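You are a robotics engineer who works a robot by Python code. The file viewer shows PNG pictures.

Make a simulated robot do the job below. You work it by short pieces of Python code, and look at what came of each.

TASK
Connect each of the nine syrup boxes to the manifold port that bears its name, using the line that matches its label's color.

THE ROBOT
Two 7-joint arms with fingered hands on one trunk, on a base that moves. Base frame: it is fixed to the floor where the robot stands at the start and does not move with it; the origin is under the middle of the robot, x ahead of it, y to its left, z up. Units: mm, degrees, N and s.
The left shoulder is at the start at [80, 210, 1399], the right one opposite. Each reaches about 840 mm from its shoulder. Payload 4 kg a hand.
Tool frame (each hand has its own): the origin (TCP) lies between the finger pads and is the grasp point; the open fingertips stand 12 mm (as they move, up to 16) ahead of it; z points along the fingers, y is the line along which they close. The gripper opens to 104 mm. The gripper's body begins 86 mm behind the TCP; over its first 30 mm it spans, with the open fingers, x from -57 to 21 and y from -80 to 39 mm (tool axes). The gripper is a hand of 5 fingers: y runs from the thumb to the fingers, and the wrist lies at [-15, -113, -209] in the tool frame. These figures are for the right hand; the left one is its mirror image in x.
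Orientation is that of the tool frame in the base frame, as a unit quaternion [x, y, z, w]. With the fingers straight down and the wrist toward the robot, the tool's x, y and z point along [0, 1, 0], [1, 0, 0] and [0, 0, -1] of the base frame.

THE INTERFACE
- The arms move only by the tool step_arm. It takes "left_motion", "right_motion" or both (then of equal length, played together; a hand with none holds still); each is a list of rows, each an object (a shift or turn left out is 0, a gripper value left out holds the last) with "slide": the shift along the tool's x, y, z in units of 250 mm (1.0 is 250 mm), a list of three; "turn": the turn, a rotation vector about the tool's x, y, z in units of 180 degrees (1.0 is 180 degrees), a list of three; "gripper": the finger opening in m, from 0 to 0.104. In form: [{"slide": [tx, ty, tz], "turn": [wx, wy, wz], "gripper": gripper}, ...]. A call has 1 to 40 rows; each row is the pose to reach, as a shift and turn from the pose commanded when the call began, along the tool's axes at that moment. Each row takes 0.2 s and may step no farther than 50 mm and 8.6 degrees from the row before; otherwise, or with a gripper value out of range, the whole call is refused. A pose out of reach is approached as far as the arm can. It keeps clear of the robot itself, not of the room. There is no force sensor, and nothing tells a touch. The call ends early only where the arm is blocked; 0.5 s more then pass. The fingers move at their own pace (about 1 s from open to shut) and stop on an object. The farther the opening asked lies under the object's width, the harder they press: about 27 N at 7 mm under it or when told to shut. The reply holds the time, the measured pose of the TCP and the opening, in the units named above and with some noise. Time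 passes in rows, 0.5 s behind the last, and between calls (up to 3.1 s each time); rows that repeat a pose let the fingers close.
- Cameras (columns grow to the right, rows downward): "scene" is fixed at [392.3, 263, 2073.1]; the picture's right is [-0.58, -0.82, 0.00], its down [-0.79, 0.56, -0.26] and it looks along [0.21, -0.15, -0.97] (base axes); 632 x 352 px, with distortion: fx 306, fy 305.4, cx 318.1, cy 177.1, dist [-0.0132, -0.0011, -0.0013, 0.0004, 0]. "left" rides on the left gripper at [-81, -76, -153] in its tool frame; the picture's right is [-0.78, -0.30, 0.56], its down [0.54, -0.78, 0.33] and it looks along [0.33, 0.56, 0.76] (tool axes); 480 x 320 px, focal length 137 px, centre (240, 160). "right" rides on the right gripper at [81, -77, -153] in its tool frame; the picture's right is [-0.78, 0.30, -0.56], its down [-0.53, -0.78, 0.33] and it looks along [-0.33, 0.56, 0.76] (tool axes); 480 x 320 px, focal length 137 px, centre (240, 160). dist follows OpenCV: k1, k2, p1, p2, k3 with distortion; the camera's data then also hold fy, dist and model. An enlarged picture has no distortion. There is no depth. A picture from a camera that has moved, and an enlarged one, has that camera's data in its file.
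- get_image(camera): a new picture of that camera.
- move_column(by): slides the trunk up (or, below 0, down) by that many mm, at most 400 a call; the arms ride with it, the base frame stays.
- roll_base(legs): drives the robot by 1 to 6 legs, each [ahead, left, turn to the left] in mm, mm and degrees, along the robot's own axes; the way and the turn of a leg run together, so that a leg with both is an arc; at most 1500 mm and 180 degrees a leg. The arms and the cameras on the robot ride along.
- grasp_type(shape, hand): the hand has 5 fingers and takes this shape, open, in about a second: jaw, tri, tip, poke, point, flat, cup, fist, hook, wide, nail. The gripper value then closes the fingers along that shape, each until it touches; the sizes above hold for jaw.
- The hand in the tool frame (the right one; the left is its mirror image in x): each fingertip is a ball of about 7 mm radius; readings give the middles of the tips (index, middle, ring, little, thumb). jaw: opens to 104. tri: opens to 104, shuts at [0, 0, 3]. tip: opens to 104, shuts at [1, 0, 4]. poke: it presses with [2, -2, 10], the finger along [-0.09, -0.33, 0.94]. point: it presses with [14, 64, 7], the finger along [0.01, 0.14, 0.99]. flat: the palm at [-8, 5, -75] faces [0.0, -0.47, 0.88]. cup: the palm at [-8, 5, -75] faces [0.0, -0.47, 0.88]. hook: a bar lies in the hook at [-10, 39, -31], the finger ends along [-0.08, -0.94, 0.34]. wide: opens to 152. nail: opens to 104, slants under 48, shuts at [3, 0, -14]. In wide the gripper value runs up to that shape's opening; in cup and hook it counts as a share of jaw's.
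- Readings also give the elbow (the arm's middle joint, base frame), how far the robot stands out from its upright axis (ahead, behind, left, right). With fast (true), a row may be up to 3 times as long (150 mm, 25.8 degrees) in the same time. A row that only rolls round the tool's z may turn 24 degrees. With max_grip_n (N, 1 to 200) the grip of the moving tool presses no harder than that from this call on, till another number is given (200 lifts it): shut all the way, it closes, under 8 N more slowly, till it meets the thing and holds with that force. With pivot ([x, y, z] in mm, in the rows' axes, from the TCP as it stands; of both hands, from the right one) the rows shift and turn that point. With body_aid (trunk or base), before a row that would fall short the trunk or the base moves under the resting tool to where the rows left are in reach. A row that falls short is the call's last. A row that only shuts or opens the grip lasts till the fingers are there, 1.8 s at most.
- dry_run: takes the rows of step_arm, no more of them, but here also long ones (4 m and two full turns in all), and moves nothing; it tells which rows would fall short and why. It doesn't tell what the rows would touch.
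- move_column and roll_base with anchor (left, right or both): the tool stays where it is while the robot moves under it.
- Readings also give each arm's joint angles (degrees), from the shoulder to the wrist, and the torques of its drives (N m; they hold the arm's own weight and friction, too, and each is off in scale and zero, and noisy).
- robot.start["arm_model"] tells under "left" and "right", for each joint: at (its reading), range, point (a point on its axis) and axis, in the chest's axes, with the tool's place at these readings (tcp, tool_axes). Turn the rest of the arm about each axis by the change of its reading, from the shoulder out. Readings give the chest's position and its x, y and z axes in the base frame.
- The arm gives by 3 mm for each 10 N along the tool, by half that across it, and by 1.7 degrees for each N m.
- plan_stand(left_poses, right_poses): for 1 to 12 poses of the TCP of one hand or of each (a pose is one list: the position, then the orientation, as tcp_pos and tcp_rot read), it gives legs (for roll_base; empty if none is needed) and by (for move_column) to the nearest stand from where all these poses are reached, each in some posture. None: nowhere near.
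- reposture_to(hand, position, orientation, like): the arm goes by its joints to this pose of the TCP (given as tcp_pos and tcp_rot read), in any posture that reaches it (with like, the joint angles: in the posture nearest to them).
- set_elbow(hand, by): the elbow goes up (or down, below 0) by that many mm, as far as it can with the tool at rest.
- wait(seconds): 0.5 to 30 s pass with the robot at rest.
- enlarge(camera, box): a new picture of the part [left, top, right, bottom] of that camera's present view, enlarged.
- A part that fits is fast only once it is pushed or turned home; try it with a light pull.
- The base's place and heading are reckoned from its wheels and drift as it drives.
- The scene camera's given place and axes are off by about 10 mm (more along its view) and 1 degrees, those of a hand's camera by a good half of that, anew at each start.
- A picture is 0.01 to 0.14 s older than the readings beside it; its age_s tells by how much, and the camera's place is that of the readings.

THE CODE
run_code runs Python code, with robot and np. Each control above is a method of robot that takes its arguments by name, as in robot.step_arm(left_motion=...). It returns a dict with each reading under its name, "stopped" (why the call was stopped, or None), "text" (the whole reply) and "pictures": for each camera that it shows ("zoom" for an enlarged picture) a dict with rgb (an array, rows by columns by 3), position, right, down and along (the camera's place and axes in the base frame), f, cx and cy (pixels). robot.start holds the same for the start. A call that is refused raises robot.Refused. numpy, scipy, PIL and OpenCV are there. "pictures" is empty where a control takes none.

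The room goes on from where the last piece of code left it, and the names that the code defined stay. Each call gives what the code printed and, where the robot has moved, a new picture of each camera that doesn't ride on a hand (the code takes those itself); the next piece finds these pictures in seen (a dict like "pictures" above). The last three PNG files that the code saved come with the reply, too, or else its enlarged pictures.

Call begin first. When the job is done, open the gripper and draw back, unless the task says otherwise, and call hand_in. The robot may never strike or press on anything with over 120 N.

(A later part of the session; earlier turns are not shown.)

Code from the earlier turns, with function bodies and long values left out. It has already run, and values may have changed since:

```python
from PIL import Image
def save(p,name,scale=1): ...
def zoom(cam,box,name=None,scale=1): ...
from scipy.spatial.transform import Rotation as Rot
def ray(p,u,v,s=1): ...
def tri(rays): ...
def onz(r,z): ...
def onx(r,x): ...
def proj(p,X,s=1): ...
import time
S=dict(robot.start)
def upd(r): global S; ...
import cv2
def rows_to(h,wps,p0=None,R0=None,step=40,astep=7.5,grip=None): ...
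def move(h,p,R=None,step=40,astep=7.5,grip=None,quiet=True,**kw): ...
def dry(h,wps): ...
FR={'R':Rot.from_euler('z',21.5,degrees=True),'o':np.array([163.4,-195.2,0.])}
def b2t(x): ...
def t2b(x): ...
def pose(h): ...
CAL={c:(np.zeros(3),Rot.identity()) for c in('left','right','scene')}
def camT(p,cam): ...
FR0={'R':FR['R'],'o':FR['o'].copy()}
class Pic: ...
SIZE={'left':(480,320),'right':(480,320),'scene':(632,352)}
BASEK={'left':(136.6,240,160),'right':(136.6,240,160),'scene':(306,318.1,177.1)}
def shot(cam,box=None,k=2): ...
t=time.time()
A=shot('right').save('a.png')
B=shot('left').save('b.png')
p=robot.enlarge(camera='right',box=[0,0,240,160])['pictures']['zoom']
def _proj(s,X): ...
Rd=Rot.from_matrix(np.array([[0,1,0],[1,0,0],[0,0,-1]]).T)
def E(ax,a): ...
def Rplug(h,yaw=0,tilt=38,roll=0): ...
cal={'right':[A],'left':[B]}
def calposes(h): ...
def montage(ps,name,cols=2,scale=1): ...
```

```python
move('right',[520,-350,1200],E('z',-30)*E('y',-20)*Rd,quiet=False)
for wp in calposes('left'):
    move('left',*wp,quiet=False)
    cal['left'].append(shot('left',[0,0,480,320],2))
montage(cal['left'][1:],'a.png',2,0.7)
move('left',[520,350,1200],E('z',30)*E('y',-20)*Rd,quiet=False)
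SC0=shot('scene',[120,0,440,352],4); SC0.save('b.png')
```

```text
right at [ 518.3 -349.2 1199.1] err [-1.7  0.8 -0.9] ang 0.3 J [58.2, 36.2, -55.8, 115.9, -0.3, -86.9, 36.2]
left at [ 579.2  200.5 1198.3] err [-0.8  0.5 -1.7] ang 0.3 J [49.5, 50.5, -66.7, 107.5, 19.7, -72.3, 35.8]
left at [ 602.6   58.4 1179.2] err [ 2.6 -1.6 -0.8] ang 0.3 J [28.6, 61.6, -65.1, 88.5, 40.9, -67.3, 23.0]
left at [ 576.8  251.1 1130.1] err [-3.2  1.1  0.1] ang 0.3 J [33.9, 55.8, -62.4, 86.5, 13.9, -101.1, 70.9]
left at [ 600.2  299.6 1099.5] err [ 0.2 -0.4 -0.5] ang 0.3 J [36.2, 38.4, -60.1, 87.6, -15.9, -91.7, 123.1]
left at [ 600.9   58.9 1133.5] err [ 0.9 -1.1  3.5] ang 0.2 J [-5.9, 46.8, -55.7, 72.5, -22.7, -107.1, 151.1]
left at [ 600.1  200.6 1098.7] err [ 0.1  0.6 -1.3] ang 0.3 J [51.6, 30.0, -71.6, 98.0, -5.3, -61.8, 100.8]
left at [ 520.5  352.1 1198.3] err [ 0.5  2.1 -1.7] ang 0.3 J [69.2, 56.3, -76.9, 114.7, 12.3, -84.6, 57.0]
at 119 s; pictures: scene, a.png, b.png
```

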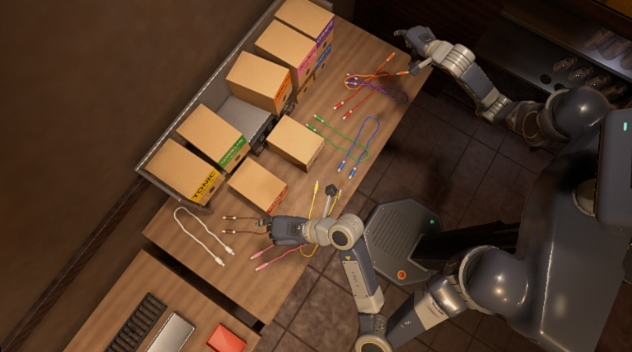

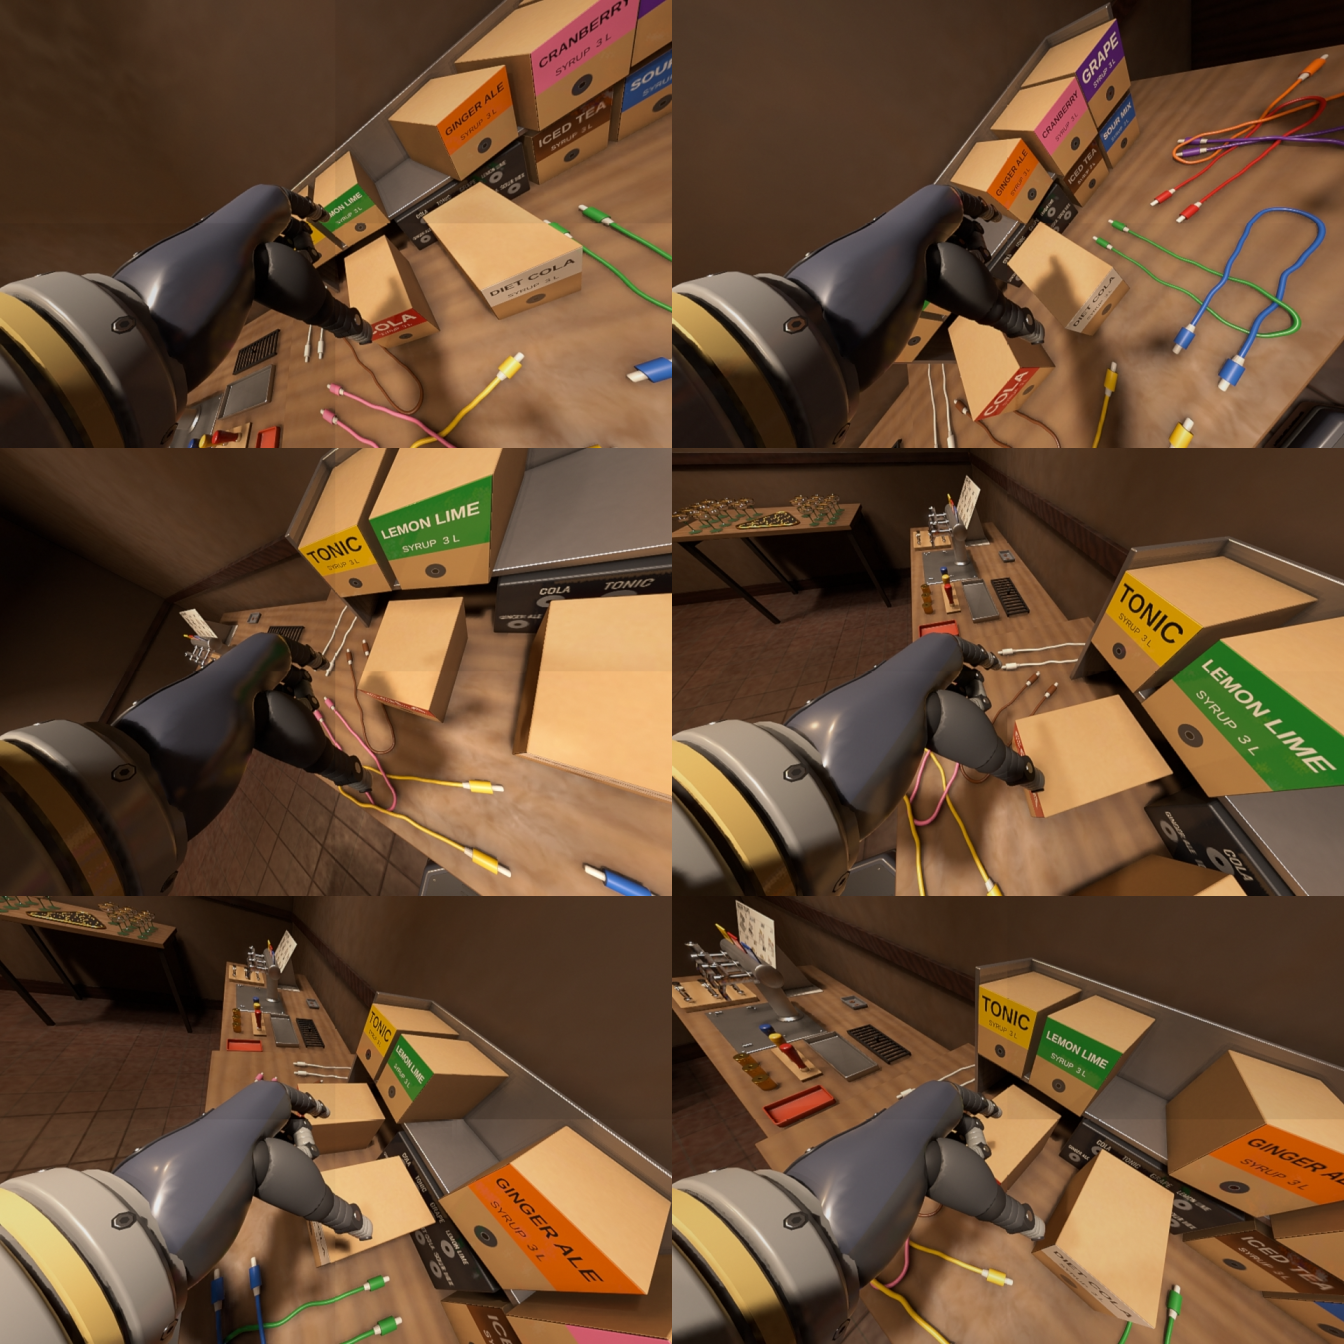

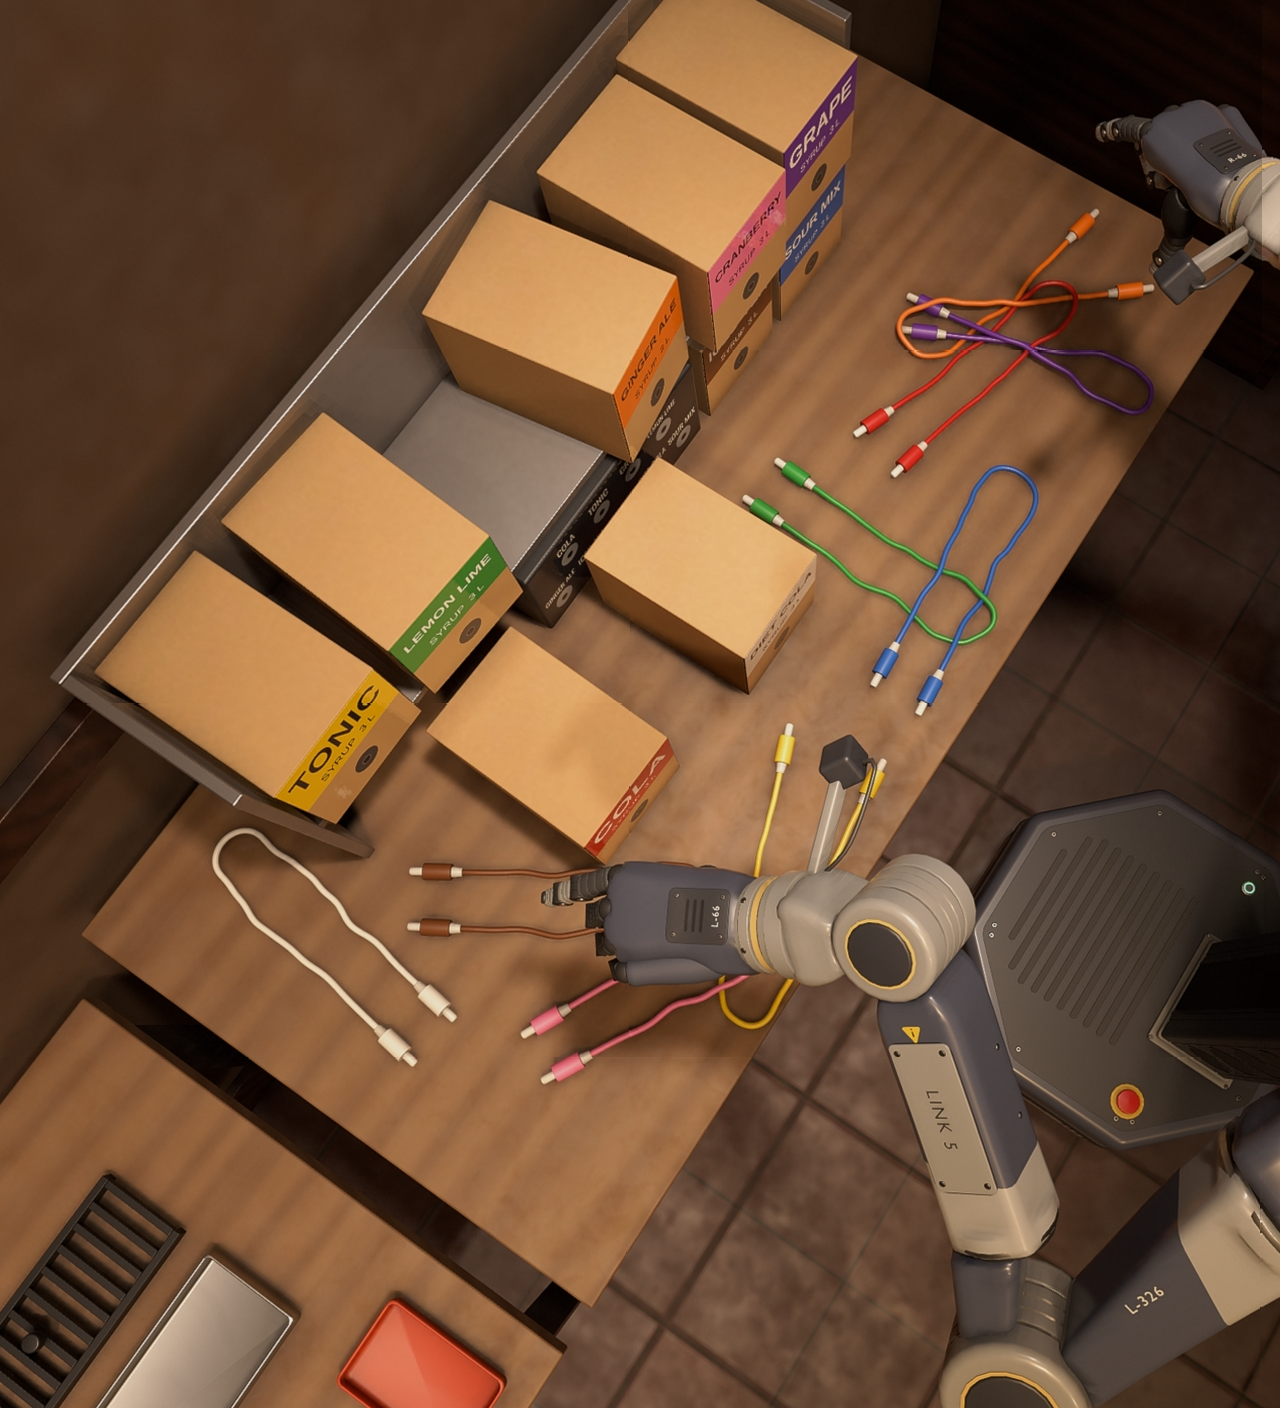

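```python
from scipy.optimize import least_squares
def handmask(P):
    h,w=P.rgb.shape[:2]
    m=np.full((h,w),255,np.uint8)
    if P.cam=='scene': return m
    poly=np.array([[430,490],[430,420],[480,380],[480,290],[545,250],[620,250],[790,355],[960,385],[960,640],[690,640],[600,460],[520,470]])/2.
    if P.cam=='left': poly[:,0]=480-poly[:,0]
    k=P.f/136.6
    poly=(poly-[240,160])*k+[P.cx,P.cy]
    cv2.fillPoly(m,[poly.astype(np.int32)],0)
    return m
def planeview(P,o,eu,ev,w,h,res=1.0,mask=False):
    uu,vv=np.meshgrid(np.arange(int(w/res))*res,np.arange(int(h/res))*res)
    X=np.array(o,float)+uu[...,None]*np.array(eu)+vv[...,None]*np.array(ev)
    d=(X-P.pos)@P.R.as_matrix()
    ok=d[...,2]>10
    z=np.where(ok,d[...,2],1)
    mx=np.where(ok,P.cx-.5+P.f*d[...,0]/z,-10).astype(np.float32);my=np.where(ok,P.cy-.5+P.f*d[...,1]/z,-10).astype(np.float32)
    im=cv2.remap(P.rgb,mx,my,cv2.INTER_CUBIC)
    if mask: return im,cv2.remap(handmask(P),mx,my,cv2.INTER_NEAREST),mx,my
    return im
sift=cv2.SIFT_create(contrastThreshold=0.02)
def feats(P):
    out=[]
    for (o,eu,ev,w,h) in [([1000,700,850],[0,-1,0],[-1,0,0],1400,650),([790,480,1170],[0,-1,0],[0,0,-1],960,340),([570,330,1020],[0,-1,0],[0,0,-1],450,200)]:
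        im,m,mx,my=planeview(P,o,eu,ev,w,h,0.8,True)
        m=cv2.erode(m,np.ones((15,15),np.uint8))
        kp,de=sift.detectAndCompute(cv2.cvtColor(im,cv2.COLOR_RGB2GRAY),m)
        if de is None: out.append(None);continue
        pts=np.array([k.pt for k in kp],np.float32);sz=np.array([k.size for k in kp])
        uv=np.stack([cv2.remap(mx,pts[:,:1],pts[:,1:],cv2.INTER_LINEAR)[:,0],cv2.remap(my,pts[:,:1],pts[:,1:],cv2.INTER_LINEAR)[:,0]],1)
        ok=sz<14
        out.append((pts[ok],uv[ok],de[ok]))
    return out
pics=cal['right']+cal['left']+[SC0]
F=[feats(P) for P in pics]
bf=cv2.BFMatcher()
M=[]
for i in range(len(pics)):
    for j in range(i+1,len(pics)):
        for q in range(3):
            a,b=F[i][q],F[j][q]
            if a is None or b is None or len(a[0])<3 or len(b[0])<3: continue
            ms=[m[0] for m in bf.knnMatch(a[2],b[2],k=2) if m[0].distance<0.72*m[1].distance and np.linalg.norm(a[0][m[0].queryIdx]-b[0][m[0].trainIdx])<60]
            if len(ms)>=4:
                M.append((i,j,np.array([a[1][m.queryIdx] for m in ms]),np.array([b[1][m.trainIdx] for m in ms])))
print(len(M),sum(len(m[2]) for m in M))
cams=['right','left','scene']
def camposes(x):
    out=[]
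    for n,P in enumerate(pics):
        c=cams.index(P.cam)*6;e=x[18+6*n:24+6*n]
        R=P.R0*Rot.from_rotvec(np.radians(x[c+3:c+6]+e[3:]));out.append((P.pos0+P.R0.apply(x[c:c+3]+e[:3]),R.as_matrix()))
    return out
def dirs(P,uv,R):
    d=np.c_[(uv[:,0]+.5-P.cx)/P.f,(uv[:,1]+.5-P.cy)/P.f,np.ones(len(uv))];d=d@R.T
    return d/np.linalg.norm(d,axis=1)[:,None]
def epi(x):
    cp=camposes(x);res=[]
    for i,j,a,b in M:
        da=dirs(pics[i],a,cp[i][1]);db=dirs(pics[j],b,cp[j][1]);t=cp[j][0]-cp[i][0];t=t/np.linalg.norm(t)
        na=np.cross(t,da);nb=np.cross(t,db)
        res.append(np.sum(na*db,1)/np.sqrt(np.sum(na**2,1)+np.sum(nb**2,1))*273)
    return np.concatenate(res)
def rob(r,s): return np.sign(r)*np.sqrt(np.log1p((r/s)**2))
prior=np.r_[[6]*3,[.7]*3,[6]*3,[.7]*3,[12]*3,[1.2]*3,np.tile([.4]*3+[.1]*3,len(pics))]
x=np.zeros(len(prior))
for s in (4,1,0.5):
    x=least_squares(lambda x:np.r_[rob(epi(x),s),x/prior],x,x_scale=prior,max_nfev=15).x
    print(s,np.median(np.abs(epi(x))))
np.set_printoptions(precision=2)
print(x[:18].reshape(3,6));print(x[18:].reshape(-1,6))
```

```text
177 11719
4 0.12373812925597054
1 0.08734643056373101
0.5 0.08254131224935488
[[ -0.97   0.93  -5.14  -0.19   0.29   0.58]
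 [  1.14   0.98   7.42   0.54  -1.01   0.26]
 [-14.39   8.8   -9.2   -0.8    0.09  -0.6 ]]
[[-0.11 -0.31  0.12 -0.05 -0.01  0.15]
 [ 0.3   0.46  0.05 -0.03  0.05 -0.11]
 [ 0.6  -0.22 -0.04  0.09  0.13  0.02]
 [-0.42  0.19 -0.41 -0.02 -0.12 -0.05]
 [ 0.   -0.02  0.06  0.02 -0.04 -0.  ]
 [ 0.39  0.21  0.04 -0.04  0.07 -0.  ]
 [-0.75 -0.3   0.16  0.03 -0.08  0.02]
 [-0.41  0.21 -0.33  0.02  0.01 -0.08]
 [-0.27 -0.8   0.23  0.11 -0.01 -0.07]
 [ 1.18  0.21  0.24  0.06  0.03  0.  ]
 [-0.02  0.24  0.34 -0.1  -0.07  0.06]
 [-0.03  0.14  0.25 -0.01 -0.02 -0.05]
 [-0.44  0.43 -0.62 -0.09  0.02  0.12]
 [ 0.   -0.42 -0.07  0.01  0.02  0.03]
 [-0.02  0.01 -0.01 -0.01  0.   -0.  ]]
at 119 s; pictures: none, as the robot has not moved
```

```python
for n,c in enumerate(cams): CAL[c]=(x[6*n:6*n+3].copy(),Rot.from_rotvec(np.radians(x[6*n+3:6*n+6])))
xcal=x.copy()
cp=camposes(x);pts=[]
for i,j,a,b in M:
    if pics[i].cam=='scene' or pics[j].cam=='scene': continue
    da=dirs(pics[i],a,cp[i][1]);db=dirs(pics[j],b,cp[j][1])
    for u,v in zip(da,db):
        if np.degrees(np.arccos(u@v))>15:
            X,e=tri([(cp[i][0],u),(cp[j][0],v)])
            if e[0]<0.2: pts.append(X)
pts=np.array(pts);print(len(pts))
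import collections
hz=np.histogram(pts[:,2],np.arange(820,880,1));print([(int(b),int(a)) for a,b in zip(*hz)])
try:
    import matplotlib; matplotlib.use('Agg'); import matplotlib.pyplot as plt
    fig,ax=plt.subplots(figsize=(13,7));s_=ax.scatter(pts[:,1],pts[:,0],c=pts[:,2],s=3,vmin=840,vmax=1150,cmap='jet');ax.set_xlim(700,-700);ax.set_ylim(350,1000);ax.grid();plt.colorbar(s_);fig.savefig('a.png')
except Exception as e: print(e)
```

```text
3551
[(820, 0), (821, 0), (822, 0), (823, 0), (824, 0), (825, 0), (826, 0), (827, 0), (828, 0), (829, 0), (830, 0), (831, 0), (832, 0), (833, 0), (834, 0), (835, 0), (836, 0), (837, 0), (838, 0), (839, 0), (840, 0), (841, 1), (842, 0), (843, 2), (844, 2), (845, 0), (846, 0), (847, 1), (848, 2), (849, 1), (850, 0), (851, 0), (852, 1), (853, 2), (854, 1), (855, 2), (856, 4), (857, 14), (858, 9), (859, 10), (860, 11), (861, 5), (862, 3), (863, 0), (864, 1), (865, 0), (866, 0), (867, 0), (868, 1), (869, 0), (870, 2), (871, 1), (872, 0), (873, 0), (874, 0), (875, 0), (876, 0), (877, 0), (878, 1)]
No module named 'matplotlib'
at 119 s; pictures: none, as the robot has not moved
```

```python
def topview(P,z,x0,x1,y0,y1,res=1.0,grid=50):
    im=planeview(P,[x1,y1,z],[0,-1,0],[-1,0,0],y1-y0,x1-x0,res).copy()
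    if grid:
        ov=im.copy()
        for y in np.arange(np.ceil(y0/grid)*grid,y1,grid):
            u=int(round((y1-y)/res));cv2.line(ov,(u,0),(u,im.shape[0]),(255,255,255),1)
        for x_ in np.arange(np.ceil(x0/grid)*grid,x1,grid):
            v=int(round((x1-x_)/res));cv2.line(ov,(0,v),(im.shape[1],v),(255,255,255),1)
        im=cv2.addWeighted(im,.75,ov,.25,0)
        for y in np.arange(np.ceil(y0/grid)*grid,y1,grid):
            cv2.putText(im,'%d'%y,(int((y1-y)/res)+2,11),0,.38,(0,255,255),1)
        for x_ in np.arange(np.ceil(x0/grid)*grid,x1,grid):
            cv2.putText(im,'%d'%x_,(1,int((x1-x_)/res)-2),0,.38,(0,255,255),1)
    return im
def frontview(P,x,y0,y1,z0,z1,res=1.0,grid=50):
    im=planeview(P,[x,y1,z1],[0,-1,0],[0,0,-1],y1-y0,z1-z0,res).copy()
    if grid:
        ov=im.copy()
        for y in np.arange(np.ceil(y0/grid)*grid,y1,grid):
            u=int(round((y1-y)/res));cv2.line(ov,(u,0),(u,im.shape[0]),(255,255,255),1)
        for x_ in np.arange(np.ceil(z0/grid)*grid,z1,grid):
            v=int(round((z1-x_)/res));cv2.line(ov,(0,v),(im.shape[1],v),(255,255,255),1)
        im=cv2.addWeighted(im,.75,ov,.25,0)
        for y in np.arange(np.ceil(y0/grid)*grid,y1,grid):
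            cv2.putText(im,'%d'%y,(int((y1-y)/res)+2,11),0,.38,(0,255,255),1)
        for x_ in np.arange(np.ceil(z0/grid)*grid,z1,grid):
            cv2.putText(im,'%d'%x_,(1,int((z1-x_)/res)-2),0,.38,(0,255,255),1)
    return im
def sv(im,n): Image.fromarray(im).save(n)
sv(topview(SC0,858,350,1000,-700,720),'a.png')
def planefit(sel):
    q=pts[sel];c=np.median(q,0)
    for it in range(5):
        A_=np.c_[np.ones(len(q)),q[:,1]-c[1]];k=np.linalg.lstsq(A_,q[:,0],rcond=None)[0];e=q[:,0]-A_@k
        q=q[np.abs(e)<max(1,2.5*np.median(np.abs(e)))]
    return len(q),c,k[0].round(1),'yaw %.1f'%np.degrees(-np.arctan(k[1]))
for nm,(y0,y1,z0,z1,x0,x1) in dict(tonic=(290,410,1000,1150,700,850),lemon=(140,270,1000,1150,700,850),ginger=(-130,0,1000,1150,700,850),cran=(-270,-150,1000,1150,700,850),grape=(-410,-280,1000,1150,700,850),tea=(-270,-160,870,980,700,850),sour=(-410,-280,870,980,700,850),man=(-140,140,865,985,740,850),cola=(120,300,870,990,500,640),diet=(-80,100,870,990,500,640)).items():
    sel=(pts[:,1]>y0)&(pts[:,1]<y1)&(pts[:,2]>z0)&(pts[:,2]<z1)&(pts[:,0]>x0)&(pts[:,0]<x1)
    if sel.sum()>5: print(nm,planefit(sel))
montage([frontview(cal['right'][1],775,-450,150,840,1170,0.7),frontview(cal['left'][6],775,-150,450,840,1170,0.7)],'b.png',1)
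```

```text
tonic (49, array([ 811.74,  355.01, 1096.29]), np.float64(811.6), 'yaw 0.5')
lemon (375, array([ 807.43,  216.12, 1110.23]), np.float64(807.5), 'yaw -3.2')
ginger (540, array([ 806.84,  -50.07, 1111.2 ]), np.float64(806.7), 'yaw 9.4')
cran (508, array([ 797.4 , -188.01, 1111.8 ]), np.float64(797.4), 'yaw 0.7')
grape (228, array([ 810.19, -319.48, 1111.76]), np.float64(810.2), 'yaw 0.5')
tea (437, array([ 817.6 , -199.16,  957.42]), np.float64(817.7), 'yaw 0.7')
sour (100, array([ 819.06, -302.87,  956.43]), np.float64(819.0), 'yaw 0.6')
man (509, array([816.33, -72.29, 909.38]), np.float64(816.4), 'yaw 0.6')
diet (35, array([602.82,  42.84, 932.78]), np.float64(602.8), 'yaw 0.4')
at 119 s; pictures: a.png, b.png
```

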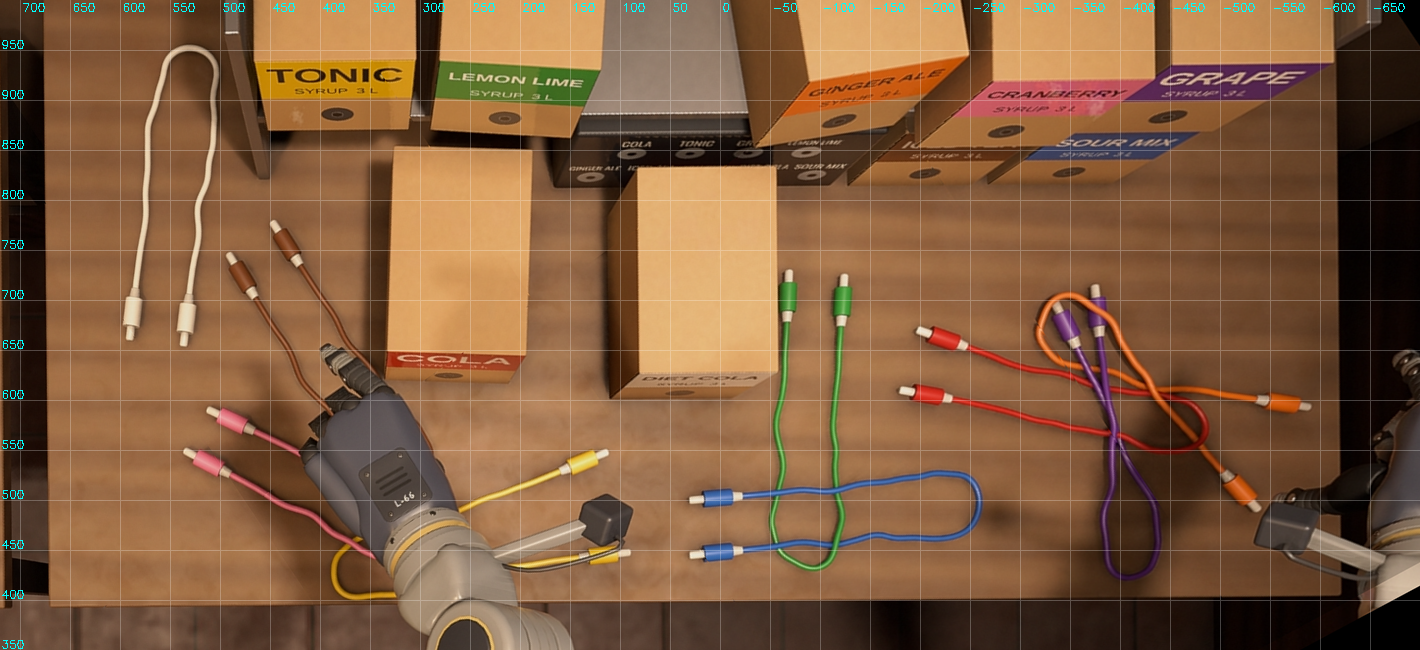

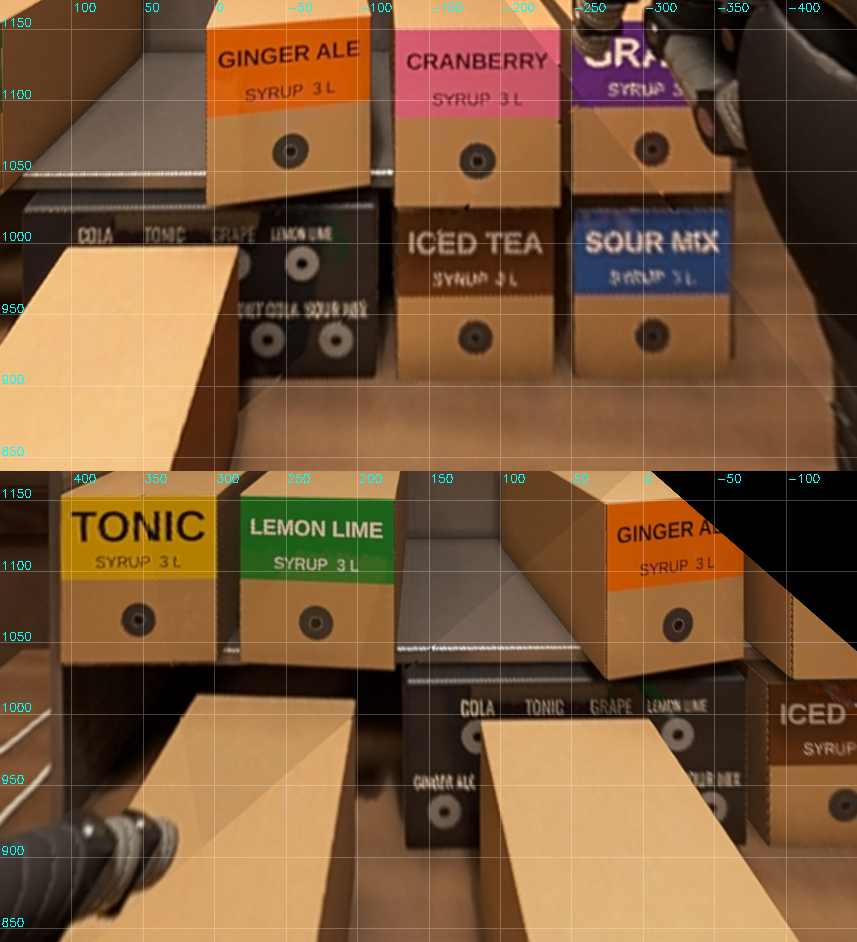

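```python
def poseB(p,R): return list(t2b(p))+list((FR['R']*R).as_quat())
rp=[poseB([800,y,z],Rplug('right')) for y,z in[(-320,880),(-320,1040),(-80,880),(30,880),(-50,1040)]]
lp=[poseB([800,y,z],Rplug('left')) for y,z in[(370,1040),(130,880),(30,880),(230,1040)]]+[poseB([590,270,885],Rplug('left'))]
r=robot.plan_stand(left_poses=lp,right_poses=rp);print(r['text'])
for c in (np.array([780,-80,880]),np.array([780,-320,880])):
    print(dry('right',[([700,c[1],1000],Rplug('right')),(c,Rplug('right'))])['text'])
```

```text
legs: [[300.0, 0.0, 0.0]]
by: -200.0
right hand would fall short: row 2 (row 2: joint 4 at its end (1 is at the shoulder); short by 133.0 mm and 0.0 degrees; no clear posture reaches the last pose from here; it does with the base 100.0 mm ahead and 0.0 to the left and the trunk moved by -300.0; with body_aid the robot looks for a place from which the rows are in reach)
right fingertips at the last pose, as now bent (base frame): [[942.0, -38.0, 877.0], [885.0, 6.0, 910.0], [866.0, 2.0, 907.0], [854.0, -1.0, 905.0], [898.0, 71.0, 877.0]]
right hand would fall short: row 2 (row 2: joint 4 at its end (1 is at the shoulder); short by 76.0 mm and 0.0 degrees; the last pose is in reach with the trunk moved by -150.0 mm; with body_aid the robot looks for a place from which the rows are in reach)
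right fingertips at the last pose, as now bent (base frame): [[1030.0, -261.0, 878.0], [973.0, -217.0, 911.0], [955.0, -221.0, 908.0], [942.0, -224.0, 906.0], [986.0, -152.0, 878.0]]
at 122 s; pictures: scene
```

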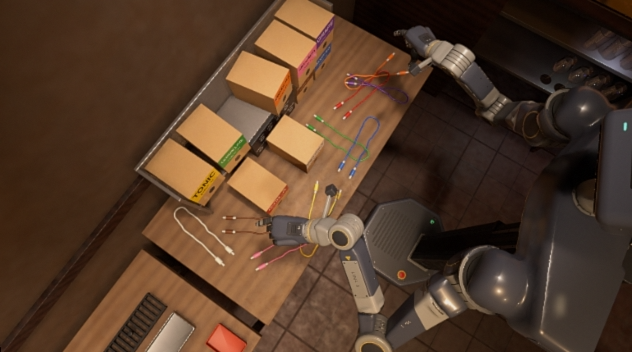

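```python
AM=robot.start['arm_model']
AMn={h:dict(at=np.array(AM[h]['at']),pt=np.array(AM[h]['point']),ax=np.array([np.array(a)/np.linalg.norm(a) for a in AM[h]['axis']]),tcp=np.array(AM[h]['tcp']),Rt=Rot.from_matrix(np.array(AM[h]['tool_axes']).T).as_matrix(),rg=np.array(AM[h]['range'])) for h in('left','right')}
def rodr(a,t):
    K=np.array([[0,-a[2],a[1]],[a[2],0,-a[0]],[-a[1],a[0],0]]);return np.eye(3)+np.sin(t)*K+(1-np.cos(t))*K@K
def fk(h,q):
    m=AMn[h];R=np.eye(3);t=np.zeros(3);P=[];Ax=[]
    for i in range(7):
        P.append(R@m['pt'][i]+t);Ax.append(R@m['ax'][i])
        Ri=rodr(m['ax'][i],np.radians(q[i]-m['at'][i]));t=t+R@(m['pt'][i]-Ri@m['pt'][i]);R=R@Ri
    return R@m['tcp']+t,R@m['Rt'],np.array(P),np.array(Ax)
def chest():
    return b2t(S['chest position']),FR['R'].inv().as_matrix()@np.array(S['chest axes']).T
c,Rc=chest()
for h in('left','right'):
    p,R,P,Ax=fk(h,S[h+'_joint angles']);print(c+Rc@p,pose(h)[0],c+Rc@P[3],b2t(S[h+'_elbow']),R.T@(P[5]-p))
def ik(h,p,R,q0,ch=None,iters=60,wmid=0.0):
    c,Rc=chest() if ch is None else (np.array(ch,float),np.eye(3))
    pt=Rc.T@(np.array(p,float)-c);Rt=Rc.T@R.as_matrix();q=np.array(q0,float);rg=AMn[h]['rg']
    for it in range(iters):
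        pp,RR,P,Ax=fk(h,q)
        e=np.r_[pt-pp,200*Rot.from_matrix(Rt@RR.T).as_rotvec()]
        if np.linalg.norm(e)<0.3:return q,True
        J=np.r_[np.cross(Ax,pp-P).T,200*Ax.T]
        dq=J.T@np.linalg.solve(J@J.T+100*np.eye(6),e)
        dq=np.degrees(dq);dq*=min(1,20/np.abs(dq).max())
        q=np.clip(q+dq,rg[:,0]+4,rg[:,1]-4)
    return q,False
rng=np.random.default_rng(0)
def iksols(h,p,R,ch=None,n=12):
    rg=AMn[h]['rg'];out=[]
    for k in range(n):
        q0=np.array([30,40,-50,90,0,-80,60])+rng.normal(size=7)*[30,25,35,15,40,20,60]
        q,ok=ik(h,p,R,np.clip(q0,rg[:,0]+5,rg[:,1]-5),ch,40)
        if ok: out.append((np.minimum(q-rg[:,0],rg[:,1]-q).min(),q))
    return sorted(out,key=lambda a:-a[0])
def elbow(h,q,ch=None):
    c,Rc=chest() if ch is None else (np.array(ch,float),np.eye(3))
    return c+Rc@fk(h,q)[2][3]
tests=[([800,-320,880],0),([800,-320,1040],0),([800,-80,880],0),([800,30,880],0),([500,0,860],90),([450,0,860],90),([700,-70,860],0),([610,-200,860],80),([600,-560,860],-95),([510,-520,860],-140),([680,-350,860],20),([550,-250,860],0),([550,-250,860],-60)]
for ch in ([150,0,1250],[200,0,1250],[200,0,1320]):
    print(ch)
    for p,yaw in tests:
        so=iksols('right',p,Rplug('right',yaw),ch,8)
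        print('  ',p,yaw,(round(so[0][0]),so[0][1].round(),elbow('right',so[0][1],ch).round()) if so else None)
```

```text
[ 518.22  351.99 1201.03] [ 520.48  352.15 1198.3 ] [ 146.95  447.14 1229.98] [ 146.17  446.93 1228.6 ] [  15.04 -113.41 -209.23]
[ 514.74 -350.08 1199.89] [ 518.74 -348.57 1199.  ] [ 152.65 -362.02 1150.68] [ 150.53 -360.56 1148.4 ] [ -14.98 -113.39 -209.31]
[150, 0, 1250]
   [800, -320, 880] 0 (42, array([ 21.,  35., -38.,  66., -26., -73., 122.]), array([ 370., -279.,  995.]))
   [800, -320, 1040] 0 (31, array([ -6.,  43.,   8.,  80., -42., -84.,  91.]), array([ 417., -188., 1018.]))
   [800, -80, 880] 0 (30, array([-22.,  45., -18.,  44., -38., -85., 141.]), array([ 415., -142., 1026.]))
   [800, 30, 880] 0 None
   [500, 0, 860] 90 (33, array([ 34., -30., -37., 114.,  21., -53.,  -1.]), array([  87., -130.,  997.]))
   [450, 0, 860] 90 (28, array([ -2., -33., -17., 119.,  18., -42.,  17.]), array([  47., -222., 1009.]))
   [700, -70, 860] 0 (19, array([-24.,  29., -22.,  67., -41., -96., 143.]), array([ 347., -166.,  978.]))
   [610, -200, 860] 80 (47, array([-19.,  -1.,  42., 100.,  42., -68.,  -5.]), array([ 203., -205.,  950.]))
   [600, -560, 860] -95 (4, array([  28.,   71., -143.,   12.,  -79.,   96.,    7.]), array([ 478., -357., 1170.]))
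   [510, -520, 860] -140 None
   [680, -350, 860] 20 (52, array([ 36.,   4., -21.,  95., -15., -50.,  73.]), array([ 225., -218.,  949.]))
   [550, -250, 860] 0 (36, array([ 47., -29., -47., 111., -62., -58., 111.]), array([ 111., -106.,  993.]))
   [550, -250, 860] -60 None
[200, 0, 1250]
   [800, -320, 880] 0 (46, array([  0.,  21.,  -1.,  79., -40., -69., 108.]), array([ 368., -212.,  963.]))
   [800, -320, 1040] 0 (19, array([ 16.,  38., -23.,  92., -28., -96.,  99.]), array([ 437., -264., 1001.]))
   [800, -80, 880] 0 (21, array([-18.,  37., -27.,  59., -35., -94., 141.]), array([ 439., -168., 1000.]))
   [800, 30, 880] 0 (27, array([-54.,  54.,  38.,  33., -81., -81., 145.]), array([ 405.,  -16., 1061.]))
   [500, 0, 860] 90 (28, array([ -8., -32., -14., 119.,  16., -41.,  22.]), array([ 103., -240., 1007.]))
   [450, 0, 860] 90 (24, array([-23., -42., -11., 123.,   3., -31.,  39.]), array([  82., -298., 1039.]))
   [700, -70, 860] 0 (15, array([ 92., -42., -98.,  76., -91., -67., 129.]), array([ 264.,  -12., 1026.]))
   [610, -200, 860] 80 (40, array([ 37., -10.,  -7., 107.,  43., -72., -12.]), array([ 219., -170.,  958.]))
   [600, -560, 860] -95 (12, array([  44.,   75., -125.,   40.,   78.,  -99., -160.]), array([ 477., -426., 1185.]))
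   [510, -520, 860] -140 (9, array([  48.,   77., -138.,   32.,  117., -105., -137.]), array([ 463., -441., 1197.]))
   [680, -350, 860] 20 (43, array([ 49.,  -6., -27., 104., -12., -48.,  64.]), array([ 237., -179.,  954.]))
   [550, -250, 860] 0 (30, array([ -8., -27., -14., 117., -55., -76., 129.]), array([ 127., -236.,  991.]))
   [550, -250, 860] -60 (14, array([  14.,   81., -133.,   87.,   89.,  -98., -119.]), array([ 564., -296., 1216.]))
[200, 0, 1320]
   [800, -320, 880] 0 (56, array([ -8.,  20.,  11.,  68., -48., -57., 116.]), array([ 359., -195., 1031.]))
   [800, -320, 1040] 0 (35, array([ -4.,  28.,   4.,  88., -39., -80.,  96.]), array([ 399., -202., 1045.]))
   [800, -80, 880] 0 (24, array([-25.,  35., -17.,  46., -42., -83., 148.]), array([ 423., -150., 1064.]))
   [800, 30, 880] 0 (8, array([-41.,  56., -17.,  11., -36., -79., 164.]), array([ 461.,  -59., 1138.]))
   [500, 0, 860] 90 (36, array([-40., -30.,   4., 106.,   7., -25.,  46.]), array([ 149., -317., 1069.]))
   [450, 0, 860] 90 (28, array([-44., -38.,  -2., 109., -17., -21.,  71.]), array([ 135., -350., 1094.]))
   [700, -70, 860] 0 (11, array([ -7.,  27., -58.,  64., -25., -98., 161.]), array([ 405., -213., 1048.]))
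   [610, -200, 860] 80 (53, array([  3., -12.,  21.,  94.,  51., -57., -18.]), array([ 198., -200., 1030.]))
   [600, -560, 860] -95 (6, array([  36.,   64., -123.,   20.,   76.,  -92., -166.]), array([ 490., -385., 1197.]))
   [510, -520, 860] -140 (4, array([  39.,   61., -123.,    6.,  101., -106., -147.]), array([ 473., -394., 1184.]))
   [680, -350, 860] 20 (56, array([ 31.,  -7., -10.,  91., -15., -35.,  70.]), array([ 228., -186., 1025.]))
   [550, -250, 860] 0 (34, array([ 26., -32., -28., 103., -67., -52., 131.]), array([ 115., -143., 1076.]))
   [550, -250, 860] -60 (7, array([ 99., -29., -93.,  75., -77., -99., 165.]), array([ 280.,  -64., 1058.]))
at 122 s; pictures: none, as the robot has not moved
```

```python
np.set_printoptions(precision=1)
move('left',[400,330,1270],E('z',10)*E('y',-25)*Rd,quiet=False)
move('right',[400,-300,1270],E('z',-10)*E('y',-25)*Rd,quiet=False)
r=upd(robot.roll_base(legs=[[190,0,0]]))
r=upd(robot.move_column(by=-110));print(r['text'])
print(chest()[0],pose('left')[0],pose('right')[0])
A=shot('right').save('a.png');B=shot('left').save('b.png')
```

```text
left at [ 399.6  330.2 1272.3] err [-0.4  0.2  2.3] ang 0.0 J [100.5, 57.1, -69.6, 140.6, 44.7, -75.6, 32.7]
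right at [ 398.6 -300.2 1271.6] err [-1.4 -0.2  1.6] ang 0.5 J [75.5, 34.2, -49.5, 143.9, 29.4, -95.9, 17.8]
clock: 132.4
left_tcp_pos: [593.3, 325.3, 1163.3]
left_tcp_rot: [0.48, 0.85, 0.191, 0.107]
left_gripper_width: 97.7
left_shape: tip
left_fingertips: [[0.2, 58.4, 2.4], [9.7, -4.2, -47.6], [25.4, -7.4, -54.9], [35.6, -9.7, -61.6], [0.1, -60.5, 2.2]]
left_joint angles: [100.0, 57.3, -69.4, 140.5, 44.5, -75.8, 32.9]
left_joint torques: [0.32, 6.24, 1.41, 1.72, -0.97, 1.32, -0.04]
left_elbow: [186.5, 299.1, 1122.8]
right_tcp_pos: [819.3, -261.3, 1161.2]
right_tcp_rot: [0.621, 0.753, 0.167, 0.138]
right_gripper_width: 90.7
right_shape: tip
right_fingertips: [[-0.1, 58.4, 1.9], [-8.4, -4.2, -47.7], [-24.8, -6.6, -56.0], [-35.8, -9.3, -61.4], [-0.6, -59.6, 1.3]]
right_joint angles: [75.2, 34.4, -49.4, 143.7, 29.4, -96.0, 18.4]
right_joint torques: [-0.05, 5.36, 0.98, 1.75, -0.42, 1.26, 0.0]
right_elbow: [565.4, -430.1, 1033.3]
trunk travel left (down, up): [-664.0, 176.0]
robot x, y, heading: [336.7, -128.9, 21.4]
stands out: [467.0, 270.0, 526.0, 438.0]
chest position: [338.4, -127.4, 1288.5]
chest axes: [[0.9322, 0.362, -0.0013], [-0.362, 0.9322, -0.0002], [0.0011, 0.0006, 1.0]]
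[ 187.7   -1.1 1288.5] [ 590.8  326.7 1163.3] [ 586.  -301.9 1161.2]
at 138 s; pictures: scene, a.png, b.png
```

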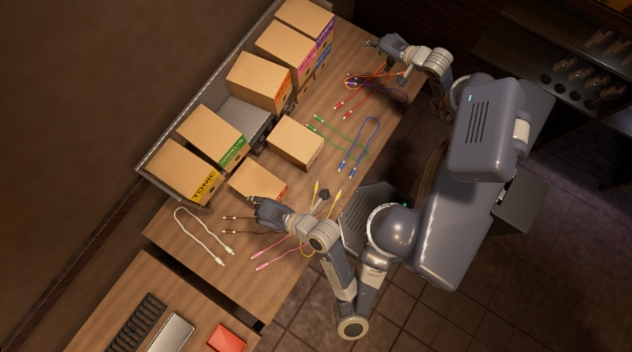

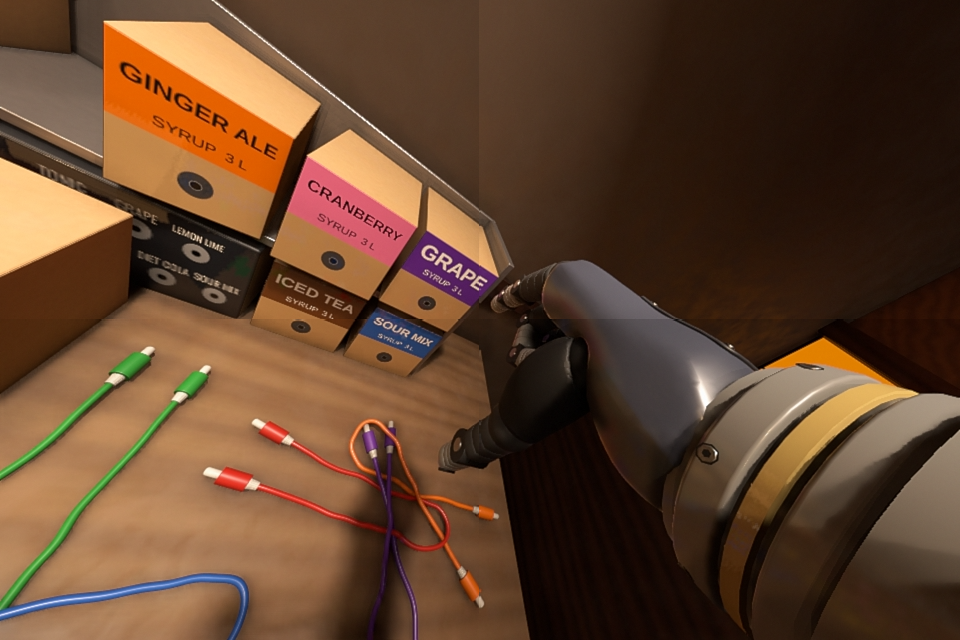

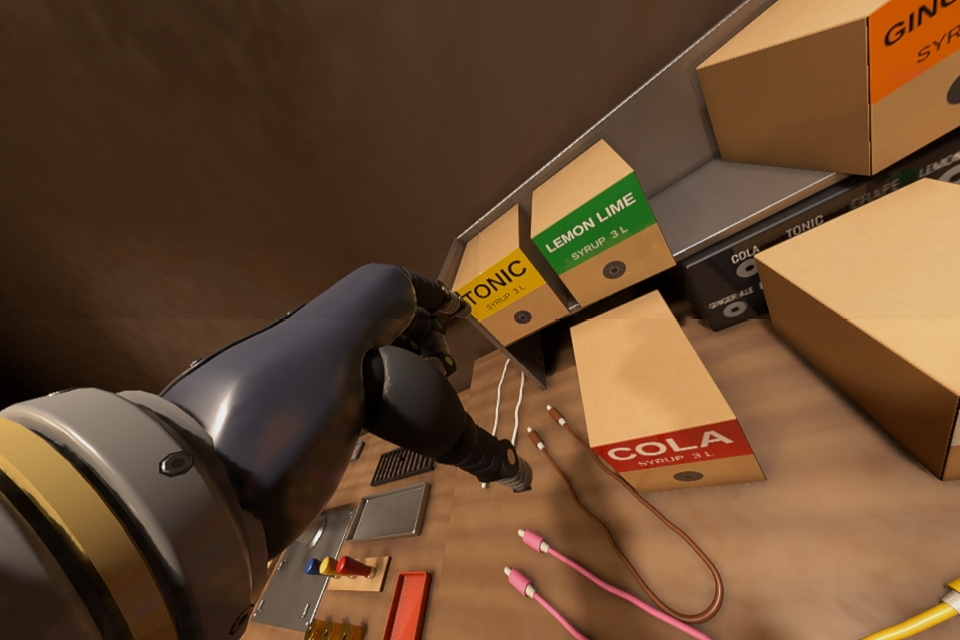

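```python
def featsF(P):
    im,m,mx,my=planeview(P,[812,480,1170],[0,-1,0],[0,0,-1],960,340,0.7,True)
    m=cv2.erode(m,np.ones((15,15),np.uint8))
    kp,de=sift.detectAndCompute(cv2.cvtColor(im,cv2.COLOR_RGB2GRAY),m)
    if de is None: return None
    p_=np.array([k.pt for k in kp],np.float32);sz=np.array([k.size for k in kp])
    uv=np.stack([cv2.remap(mx,p_[:,:1],p_[:,1:],cv2.INTER_LINEAR)[:,0],cv2.remap(my,p_[:,:1],p_[:,1:],cv2.INTER_LINEAR)[:,0]],1)
    ok=sz<20
    return p_[ok],uv[ok],de[ok]
FF=[featsF(P) for P in pics[:-1]];cp=camposes(xcal)
MAP=[]
for i,a in enumerate(FF):
    obs=collections.defaultdict(list)
    for j,b in enumerate(FF):
        if i==j: continue
        for m in bf.knnMatch(a[2],b[2],k=2):
            if m[0].distance<0.72*m[1].distance and np.linalg.norm(a[0][m[0].queryIdx]-b[0][m[0].trainIdx])<40:
                obs[m[0].queryIdx].append((cp[j][0],dirs(pics[j],b[1][m[0].trainIdx][None],cp[j][1])[0]))
    for k,o in obs.items():
        if len(o)>=3:
            rs=o+[(cp[i][0],dirs(pics[i],a[1][k][None],cp[i][1])[0])]
            X,e=tri(rs)
            if e.max()<0.9 and 785<X[0]<830: MAP.append((X,a[0][k],a[2][k]))
MX=np.array([m[0] for m in MAP]);MP=np.array([m[1] for m in MAP]);MD=np.array([m[2] for m in MAP]);print(len(MAP))
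def localize(Ps,apply=True,sel=None):
    data=[]
    for P in Ps:
        a=featsF(P)
        ms=[m for m in bf.match(a[2],MD) if m.distance<220 and np.linalg.norm(a[0][m.queryIdx]-MP[m.trainIdx])<50]
        data.append((P,np.array([a[1][m.queryIdx] for m in ms]),np.array([MX[m.trainIdx] for m in ms])))
    c0=np.array([800,0,0.])
    def res(x):
        o=[]
        for P,uv,X in data:
            if len(X)==0: continue
            Xo=E('z',x[2]).apply(X-c0)+c0+[x[0],x[1],0]     # where the map lies in the present T frame
            o.append(((P.proj(Xo)-uv)*273/P.f).ravel())
        return np.concatenate(o)
    x=np.zeros(3)
    for s in(5,1.5,.6): x=least_squares(lambda x:rob(res(x),s),x).x
    e=res(x);print('drift',x.round(2).tolist(),'n',len(e)//2,'med %.2f'%np.median(np.abs(e)))
    if apply:
        Rz=E('z',x[2]);t=c0+[x[0],x[1],0]-Rz.apply(c0)
        FR['o']=FR['o']+FR['R'].apply(t);FR['R']=FR['R']*Rz
        for P in Ps: P.pos0=Rz.inv().apply(P.pos0-t);P.R0=Rz.inv()*P.R0
    return x
localize([A],False);localize([B],False);localize([A,B]);localize([A,B],False)
montage([frontview(A,812,-400,100,840,1160,0.5),frontview(B,812,-50,450,840,1160,0.5)],'a.png',1)
```

```text
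2326
drift [-1.82, -0.68, -0.15] n 301 med 0.31
drift [-2.51, -0.96, -0.19] n 91 med 0.16
drift [-2.3, -0.91, -0.05] n 392 med 0.29
drift [0.05, 0.01, -0.01] n 407 med 0.29
at 138 s; pictures: a.png
```

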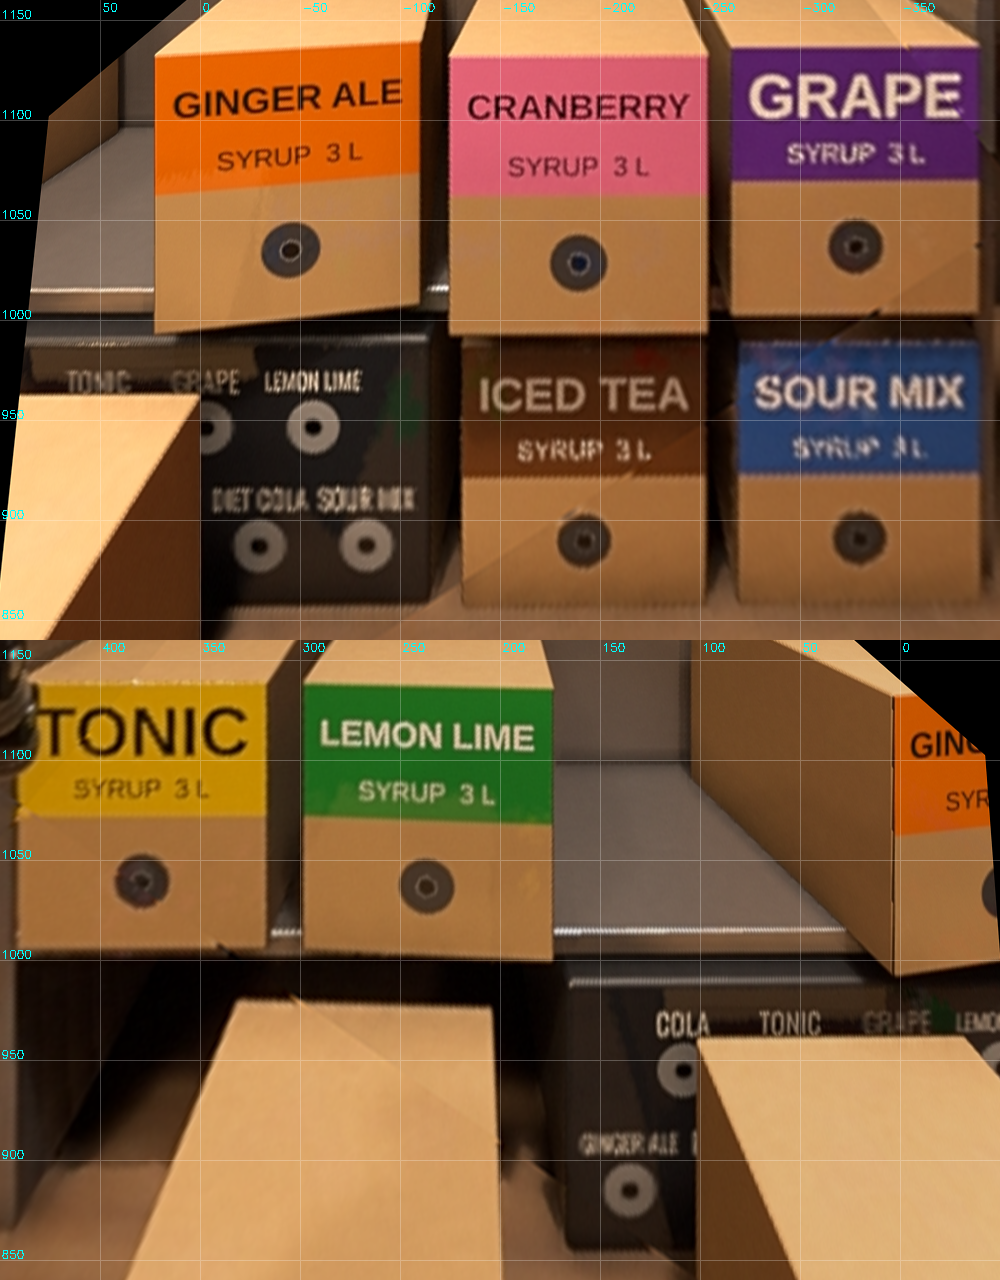

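```python
def faceaxes(yaw):
    n=np.array([np.cos(np.radians(yaw)),np.sin(np.radians(yaw)),0]);return n,np.array([n[1],-n[0],0]),np.array([0,0,-1.])
def disc(P,X,yaw=0,dark=True,r=13.3,search=10,res=0.25,ret=False):
    n,eu,ev=faceaxes(yaw);W=r+search+4
    im=planeview(P,np.array(X)-eu*W-ev*W,eu,ev,2*W,2*W,res)
    g=cv2.GaussianBlur(im[...,0].astype(np.float32),(0,0),1.5)
    gx=cv2.Sobel(g,cv2.CV_32F,1,0)/8;gy=cv2.Sobel(g,cv2.CV_32F,0,1)/8
    mag=np.hypot(gx,gy);k=1/(mag+0.6);gx*=k;gy*=k
    m=int(r/res+5);yy,xx=np.mgrid[-m:m+1,-m:m+1];rr=np.hypot(xx,yy)+1e-6
    w=np.exp(-((rr-r/res)/1.5)**2/2);w/=w.sum()
    s=cv2.filter2D(gx,-1,(w*xx/rr).astype(np.float32))+cv2.filter2D(gy,-1,(w*yy/rr).astype(np.float32))
    if not dark: s=-s
    c=int(W/res);q=int(search/res);sub=s[c-q:c+q+1,c-q:c+q+1];j,i=np.unravel_index(sub.argmax(),sub.shape);j+=c-q;i+=c-q
    di=(s[j,i-1]-s[j,i+1])/(2*(s[j,i-1]-2*s[j,i]+s[j,i+1]));dj=(s[j-1,i]-s[j+1,i])/(2*(s[j-1,i]-2*s[j,i]+s[j+1,i]))
    Y=np.array(X)-eu*W-ev*W+eu*(i+di)*res+ev*(j+dj)*res
    if ret:
        im=im.copy();cv2.circle(im,(int(round(i+di)),int(round(j+dj))),int(r/res),(0,255,0),1);return Y,s[j,i],im
    return Y,s[j,i]
def locate(Ps,X,yaw,dark,thr=0.55,verbose=False):
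    X=np.array(X,float)
    for it in range(3):
        rs=[]
        for P in Ps:
            uv=P.proj(X)
            if (X-P.pos)@P.R.apply([0,0,1])<20 or not(10<uv[0]<P.rgb.shape[1]-10 and 10<uv[1]<P.rgb.shape[0]-10): continue
            Y,s=disc(P,X,yaw,dark,search=10 if it==0 else 4)
            if s>thr: d=Y-P.pos;rs.append((P.pos,d/np.linalg.norm(d)))
        if len(rs)<2: return X,None
        while True:
            Xn,e=tri(rs)
            if e.max()>1.5 and len(rs)>2: rs.pop(int(e.argmax()))
            else: break
        X=Xn
    return X,e
SOCK={'tonic':([812,378,1038],.5),'lemon':([807.5,236,1038],-3.2),'ginger':([806,-47,1038],9.4),'cran':([797.4,-190,1038],.7),'grape':([810,-327,1038],.5),'tea':([817.7,-190,882],.7),'sour':([819,-331,882],.6),'cola':([620,270,882],-2),'diet':([603,45,882],.4)}
PORT={'ginger':[815,135,882],'diet':[816,-28,882],'sour':[816,-82,882],'lemon':[816,-55,942],'cola':[815,107,942],'grape':[816,-1,942]}
allp=pics[:-1]+[A,B]
for k,(X,yaw) in SOCK.items():
    X,e=locate(allp,X,yaw,True);SOCK[k]=(X,yaw);print(k,X,e)
for k,X in PORT.items():
    X,e=locate(allp,X,.6,False);PORT[k]=X;print('port',k,X,e)
print(dry('right',[([500,-100,1050],Rplug('right',70)),([500,0,930],Rplug('right',90))])['text'])
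```

```text
tonic [ 811.   378.6 1040.3] [0.8 1.2 1.  0.1 0.4 0.9 0.1]
lemon [ 807.9  236.5 1040.1] [0.8 1.  0.9 0.1 0.6 0.8 0.3]
ginger [ 806.6  -47.2 1038.9] [0.6 0.9 0.9 1.3 1.2 1.2 1.4 0.7 0.4]
cran [ 798.5 -189.9 1038.1] [0.4 1.2 1.5 0.4 0.9 1.5 0.9 0.6]
grape [ 811.  -327.6 1038.4] [0.1 0.7 1.  1.  0.7 0.7]
tea [ 817.7 -192.   883.3] [0.5 1.  0.6 1.2 1.2 1.1 0.5 0.2]
sour [ 819.7 -333.2  882.5] [0.4 0.9 0.8 1.4 1.3 0.8 0.8 0.6]
cola [618.9 273.5 883.5] [0.6 0.9 0.9 0.9 1.4]
diet [602.4  47.7 882.8] [0.6 1.2 1.4 1.2 0.9 0.5 1.2 1.4 0.6]
port ginger [816.8 133.8 879.3] [0.3 0.7 0.6 0.5 0.3]
port diet [816.9 -27.7 881.5] [0.8 1.5 1.4 1.4 1.  0.6]
port sour [817.8 -81.2 881.5] [1.  0.9 0.8 1.2 0.4 0.9 0.1]
port lemon [817.5 -54.2 941.5] [0.7 1.1 1.2 1.5 0.8 1.1 1.1 0.2]
port cola [816.9 106.9 940.8] [0.6 0.6]
port grape [816.  -1. 942.] None
right hand would fall short: row 1, 2 (row 1: the arm would meet the robot's body; short by 237.0 mm and 43.0 degrees; another posture of the arm reaches the last pose; with body_aid the robot looks for a place from which the rows are in reach)
right fingertips at the last pose, as now bent (base frame): [[679.0, 8.0, 927.0], [635.0, -49.0, 961.0], [639.0, -68.0, 957.0], [642.0, -80.0, 955.0], [570.0, -36.0, 928.0]]
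at 141 s; pictures: scene
```

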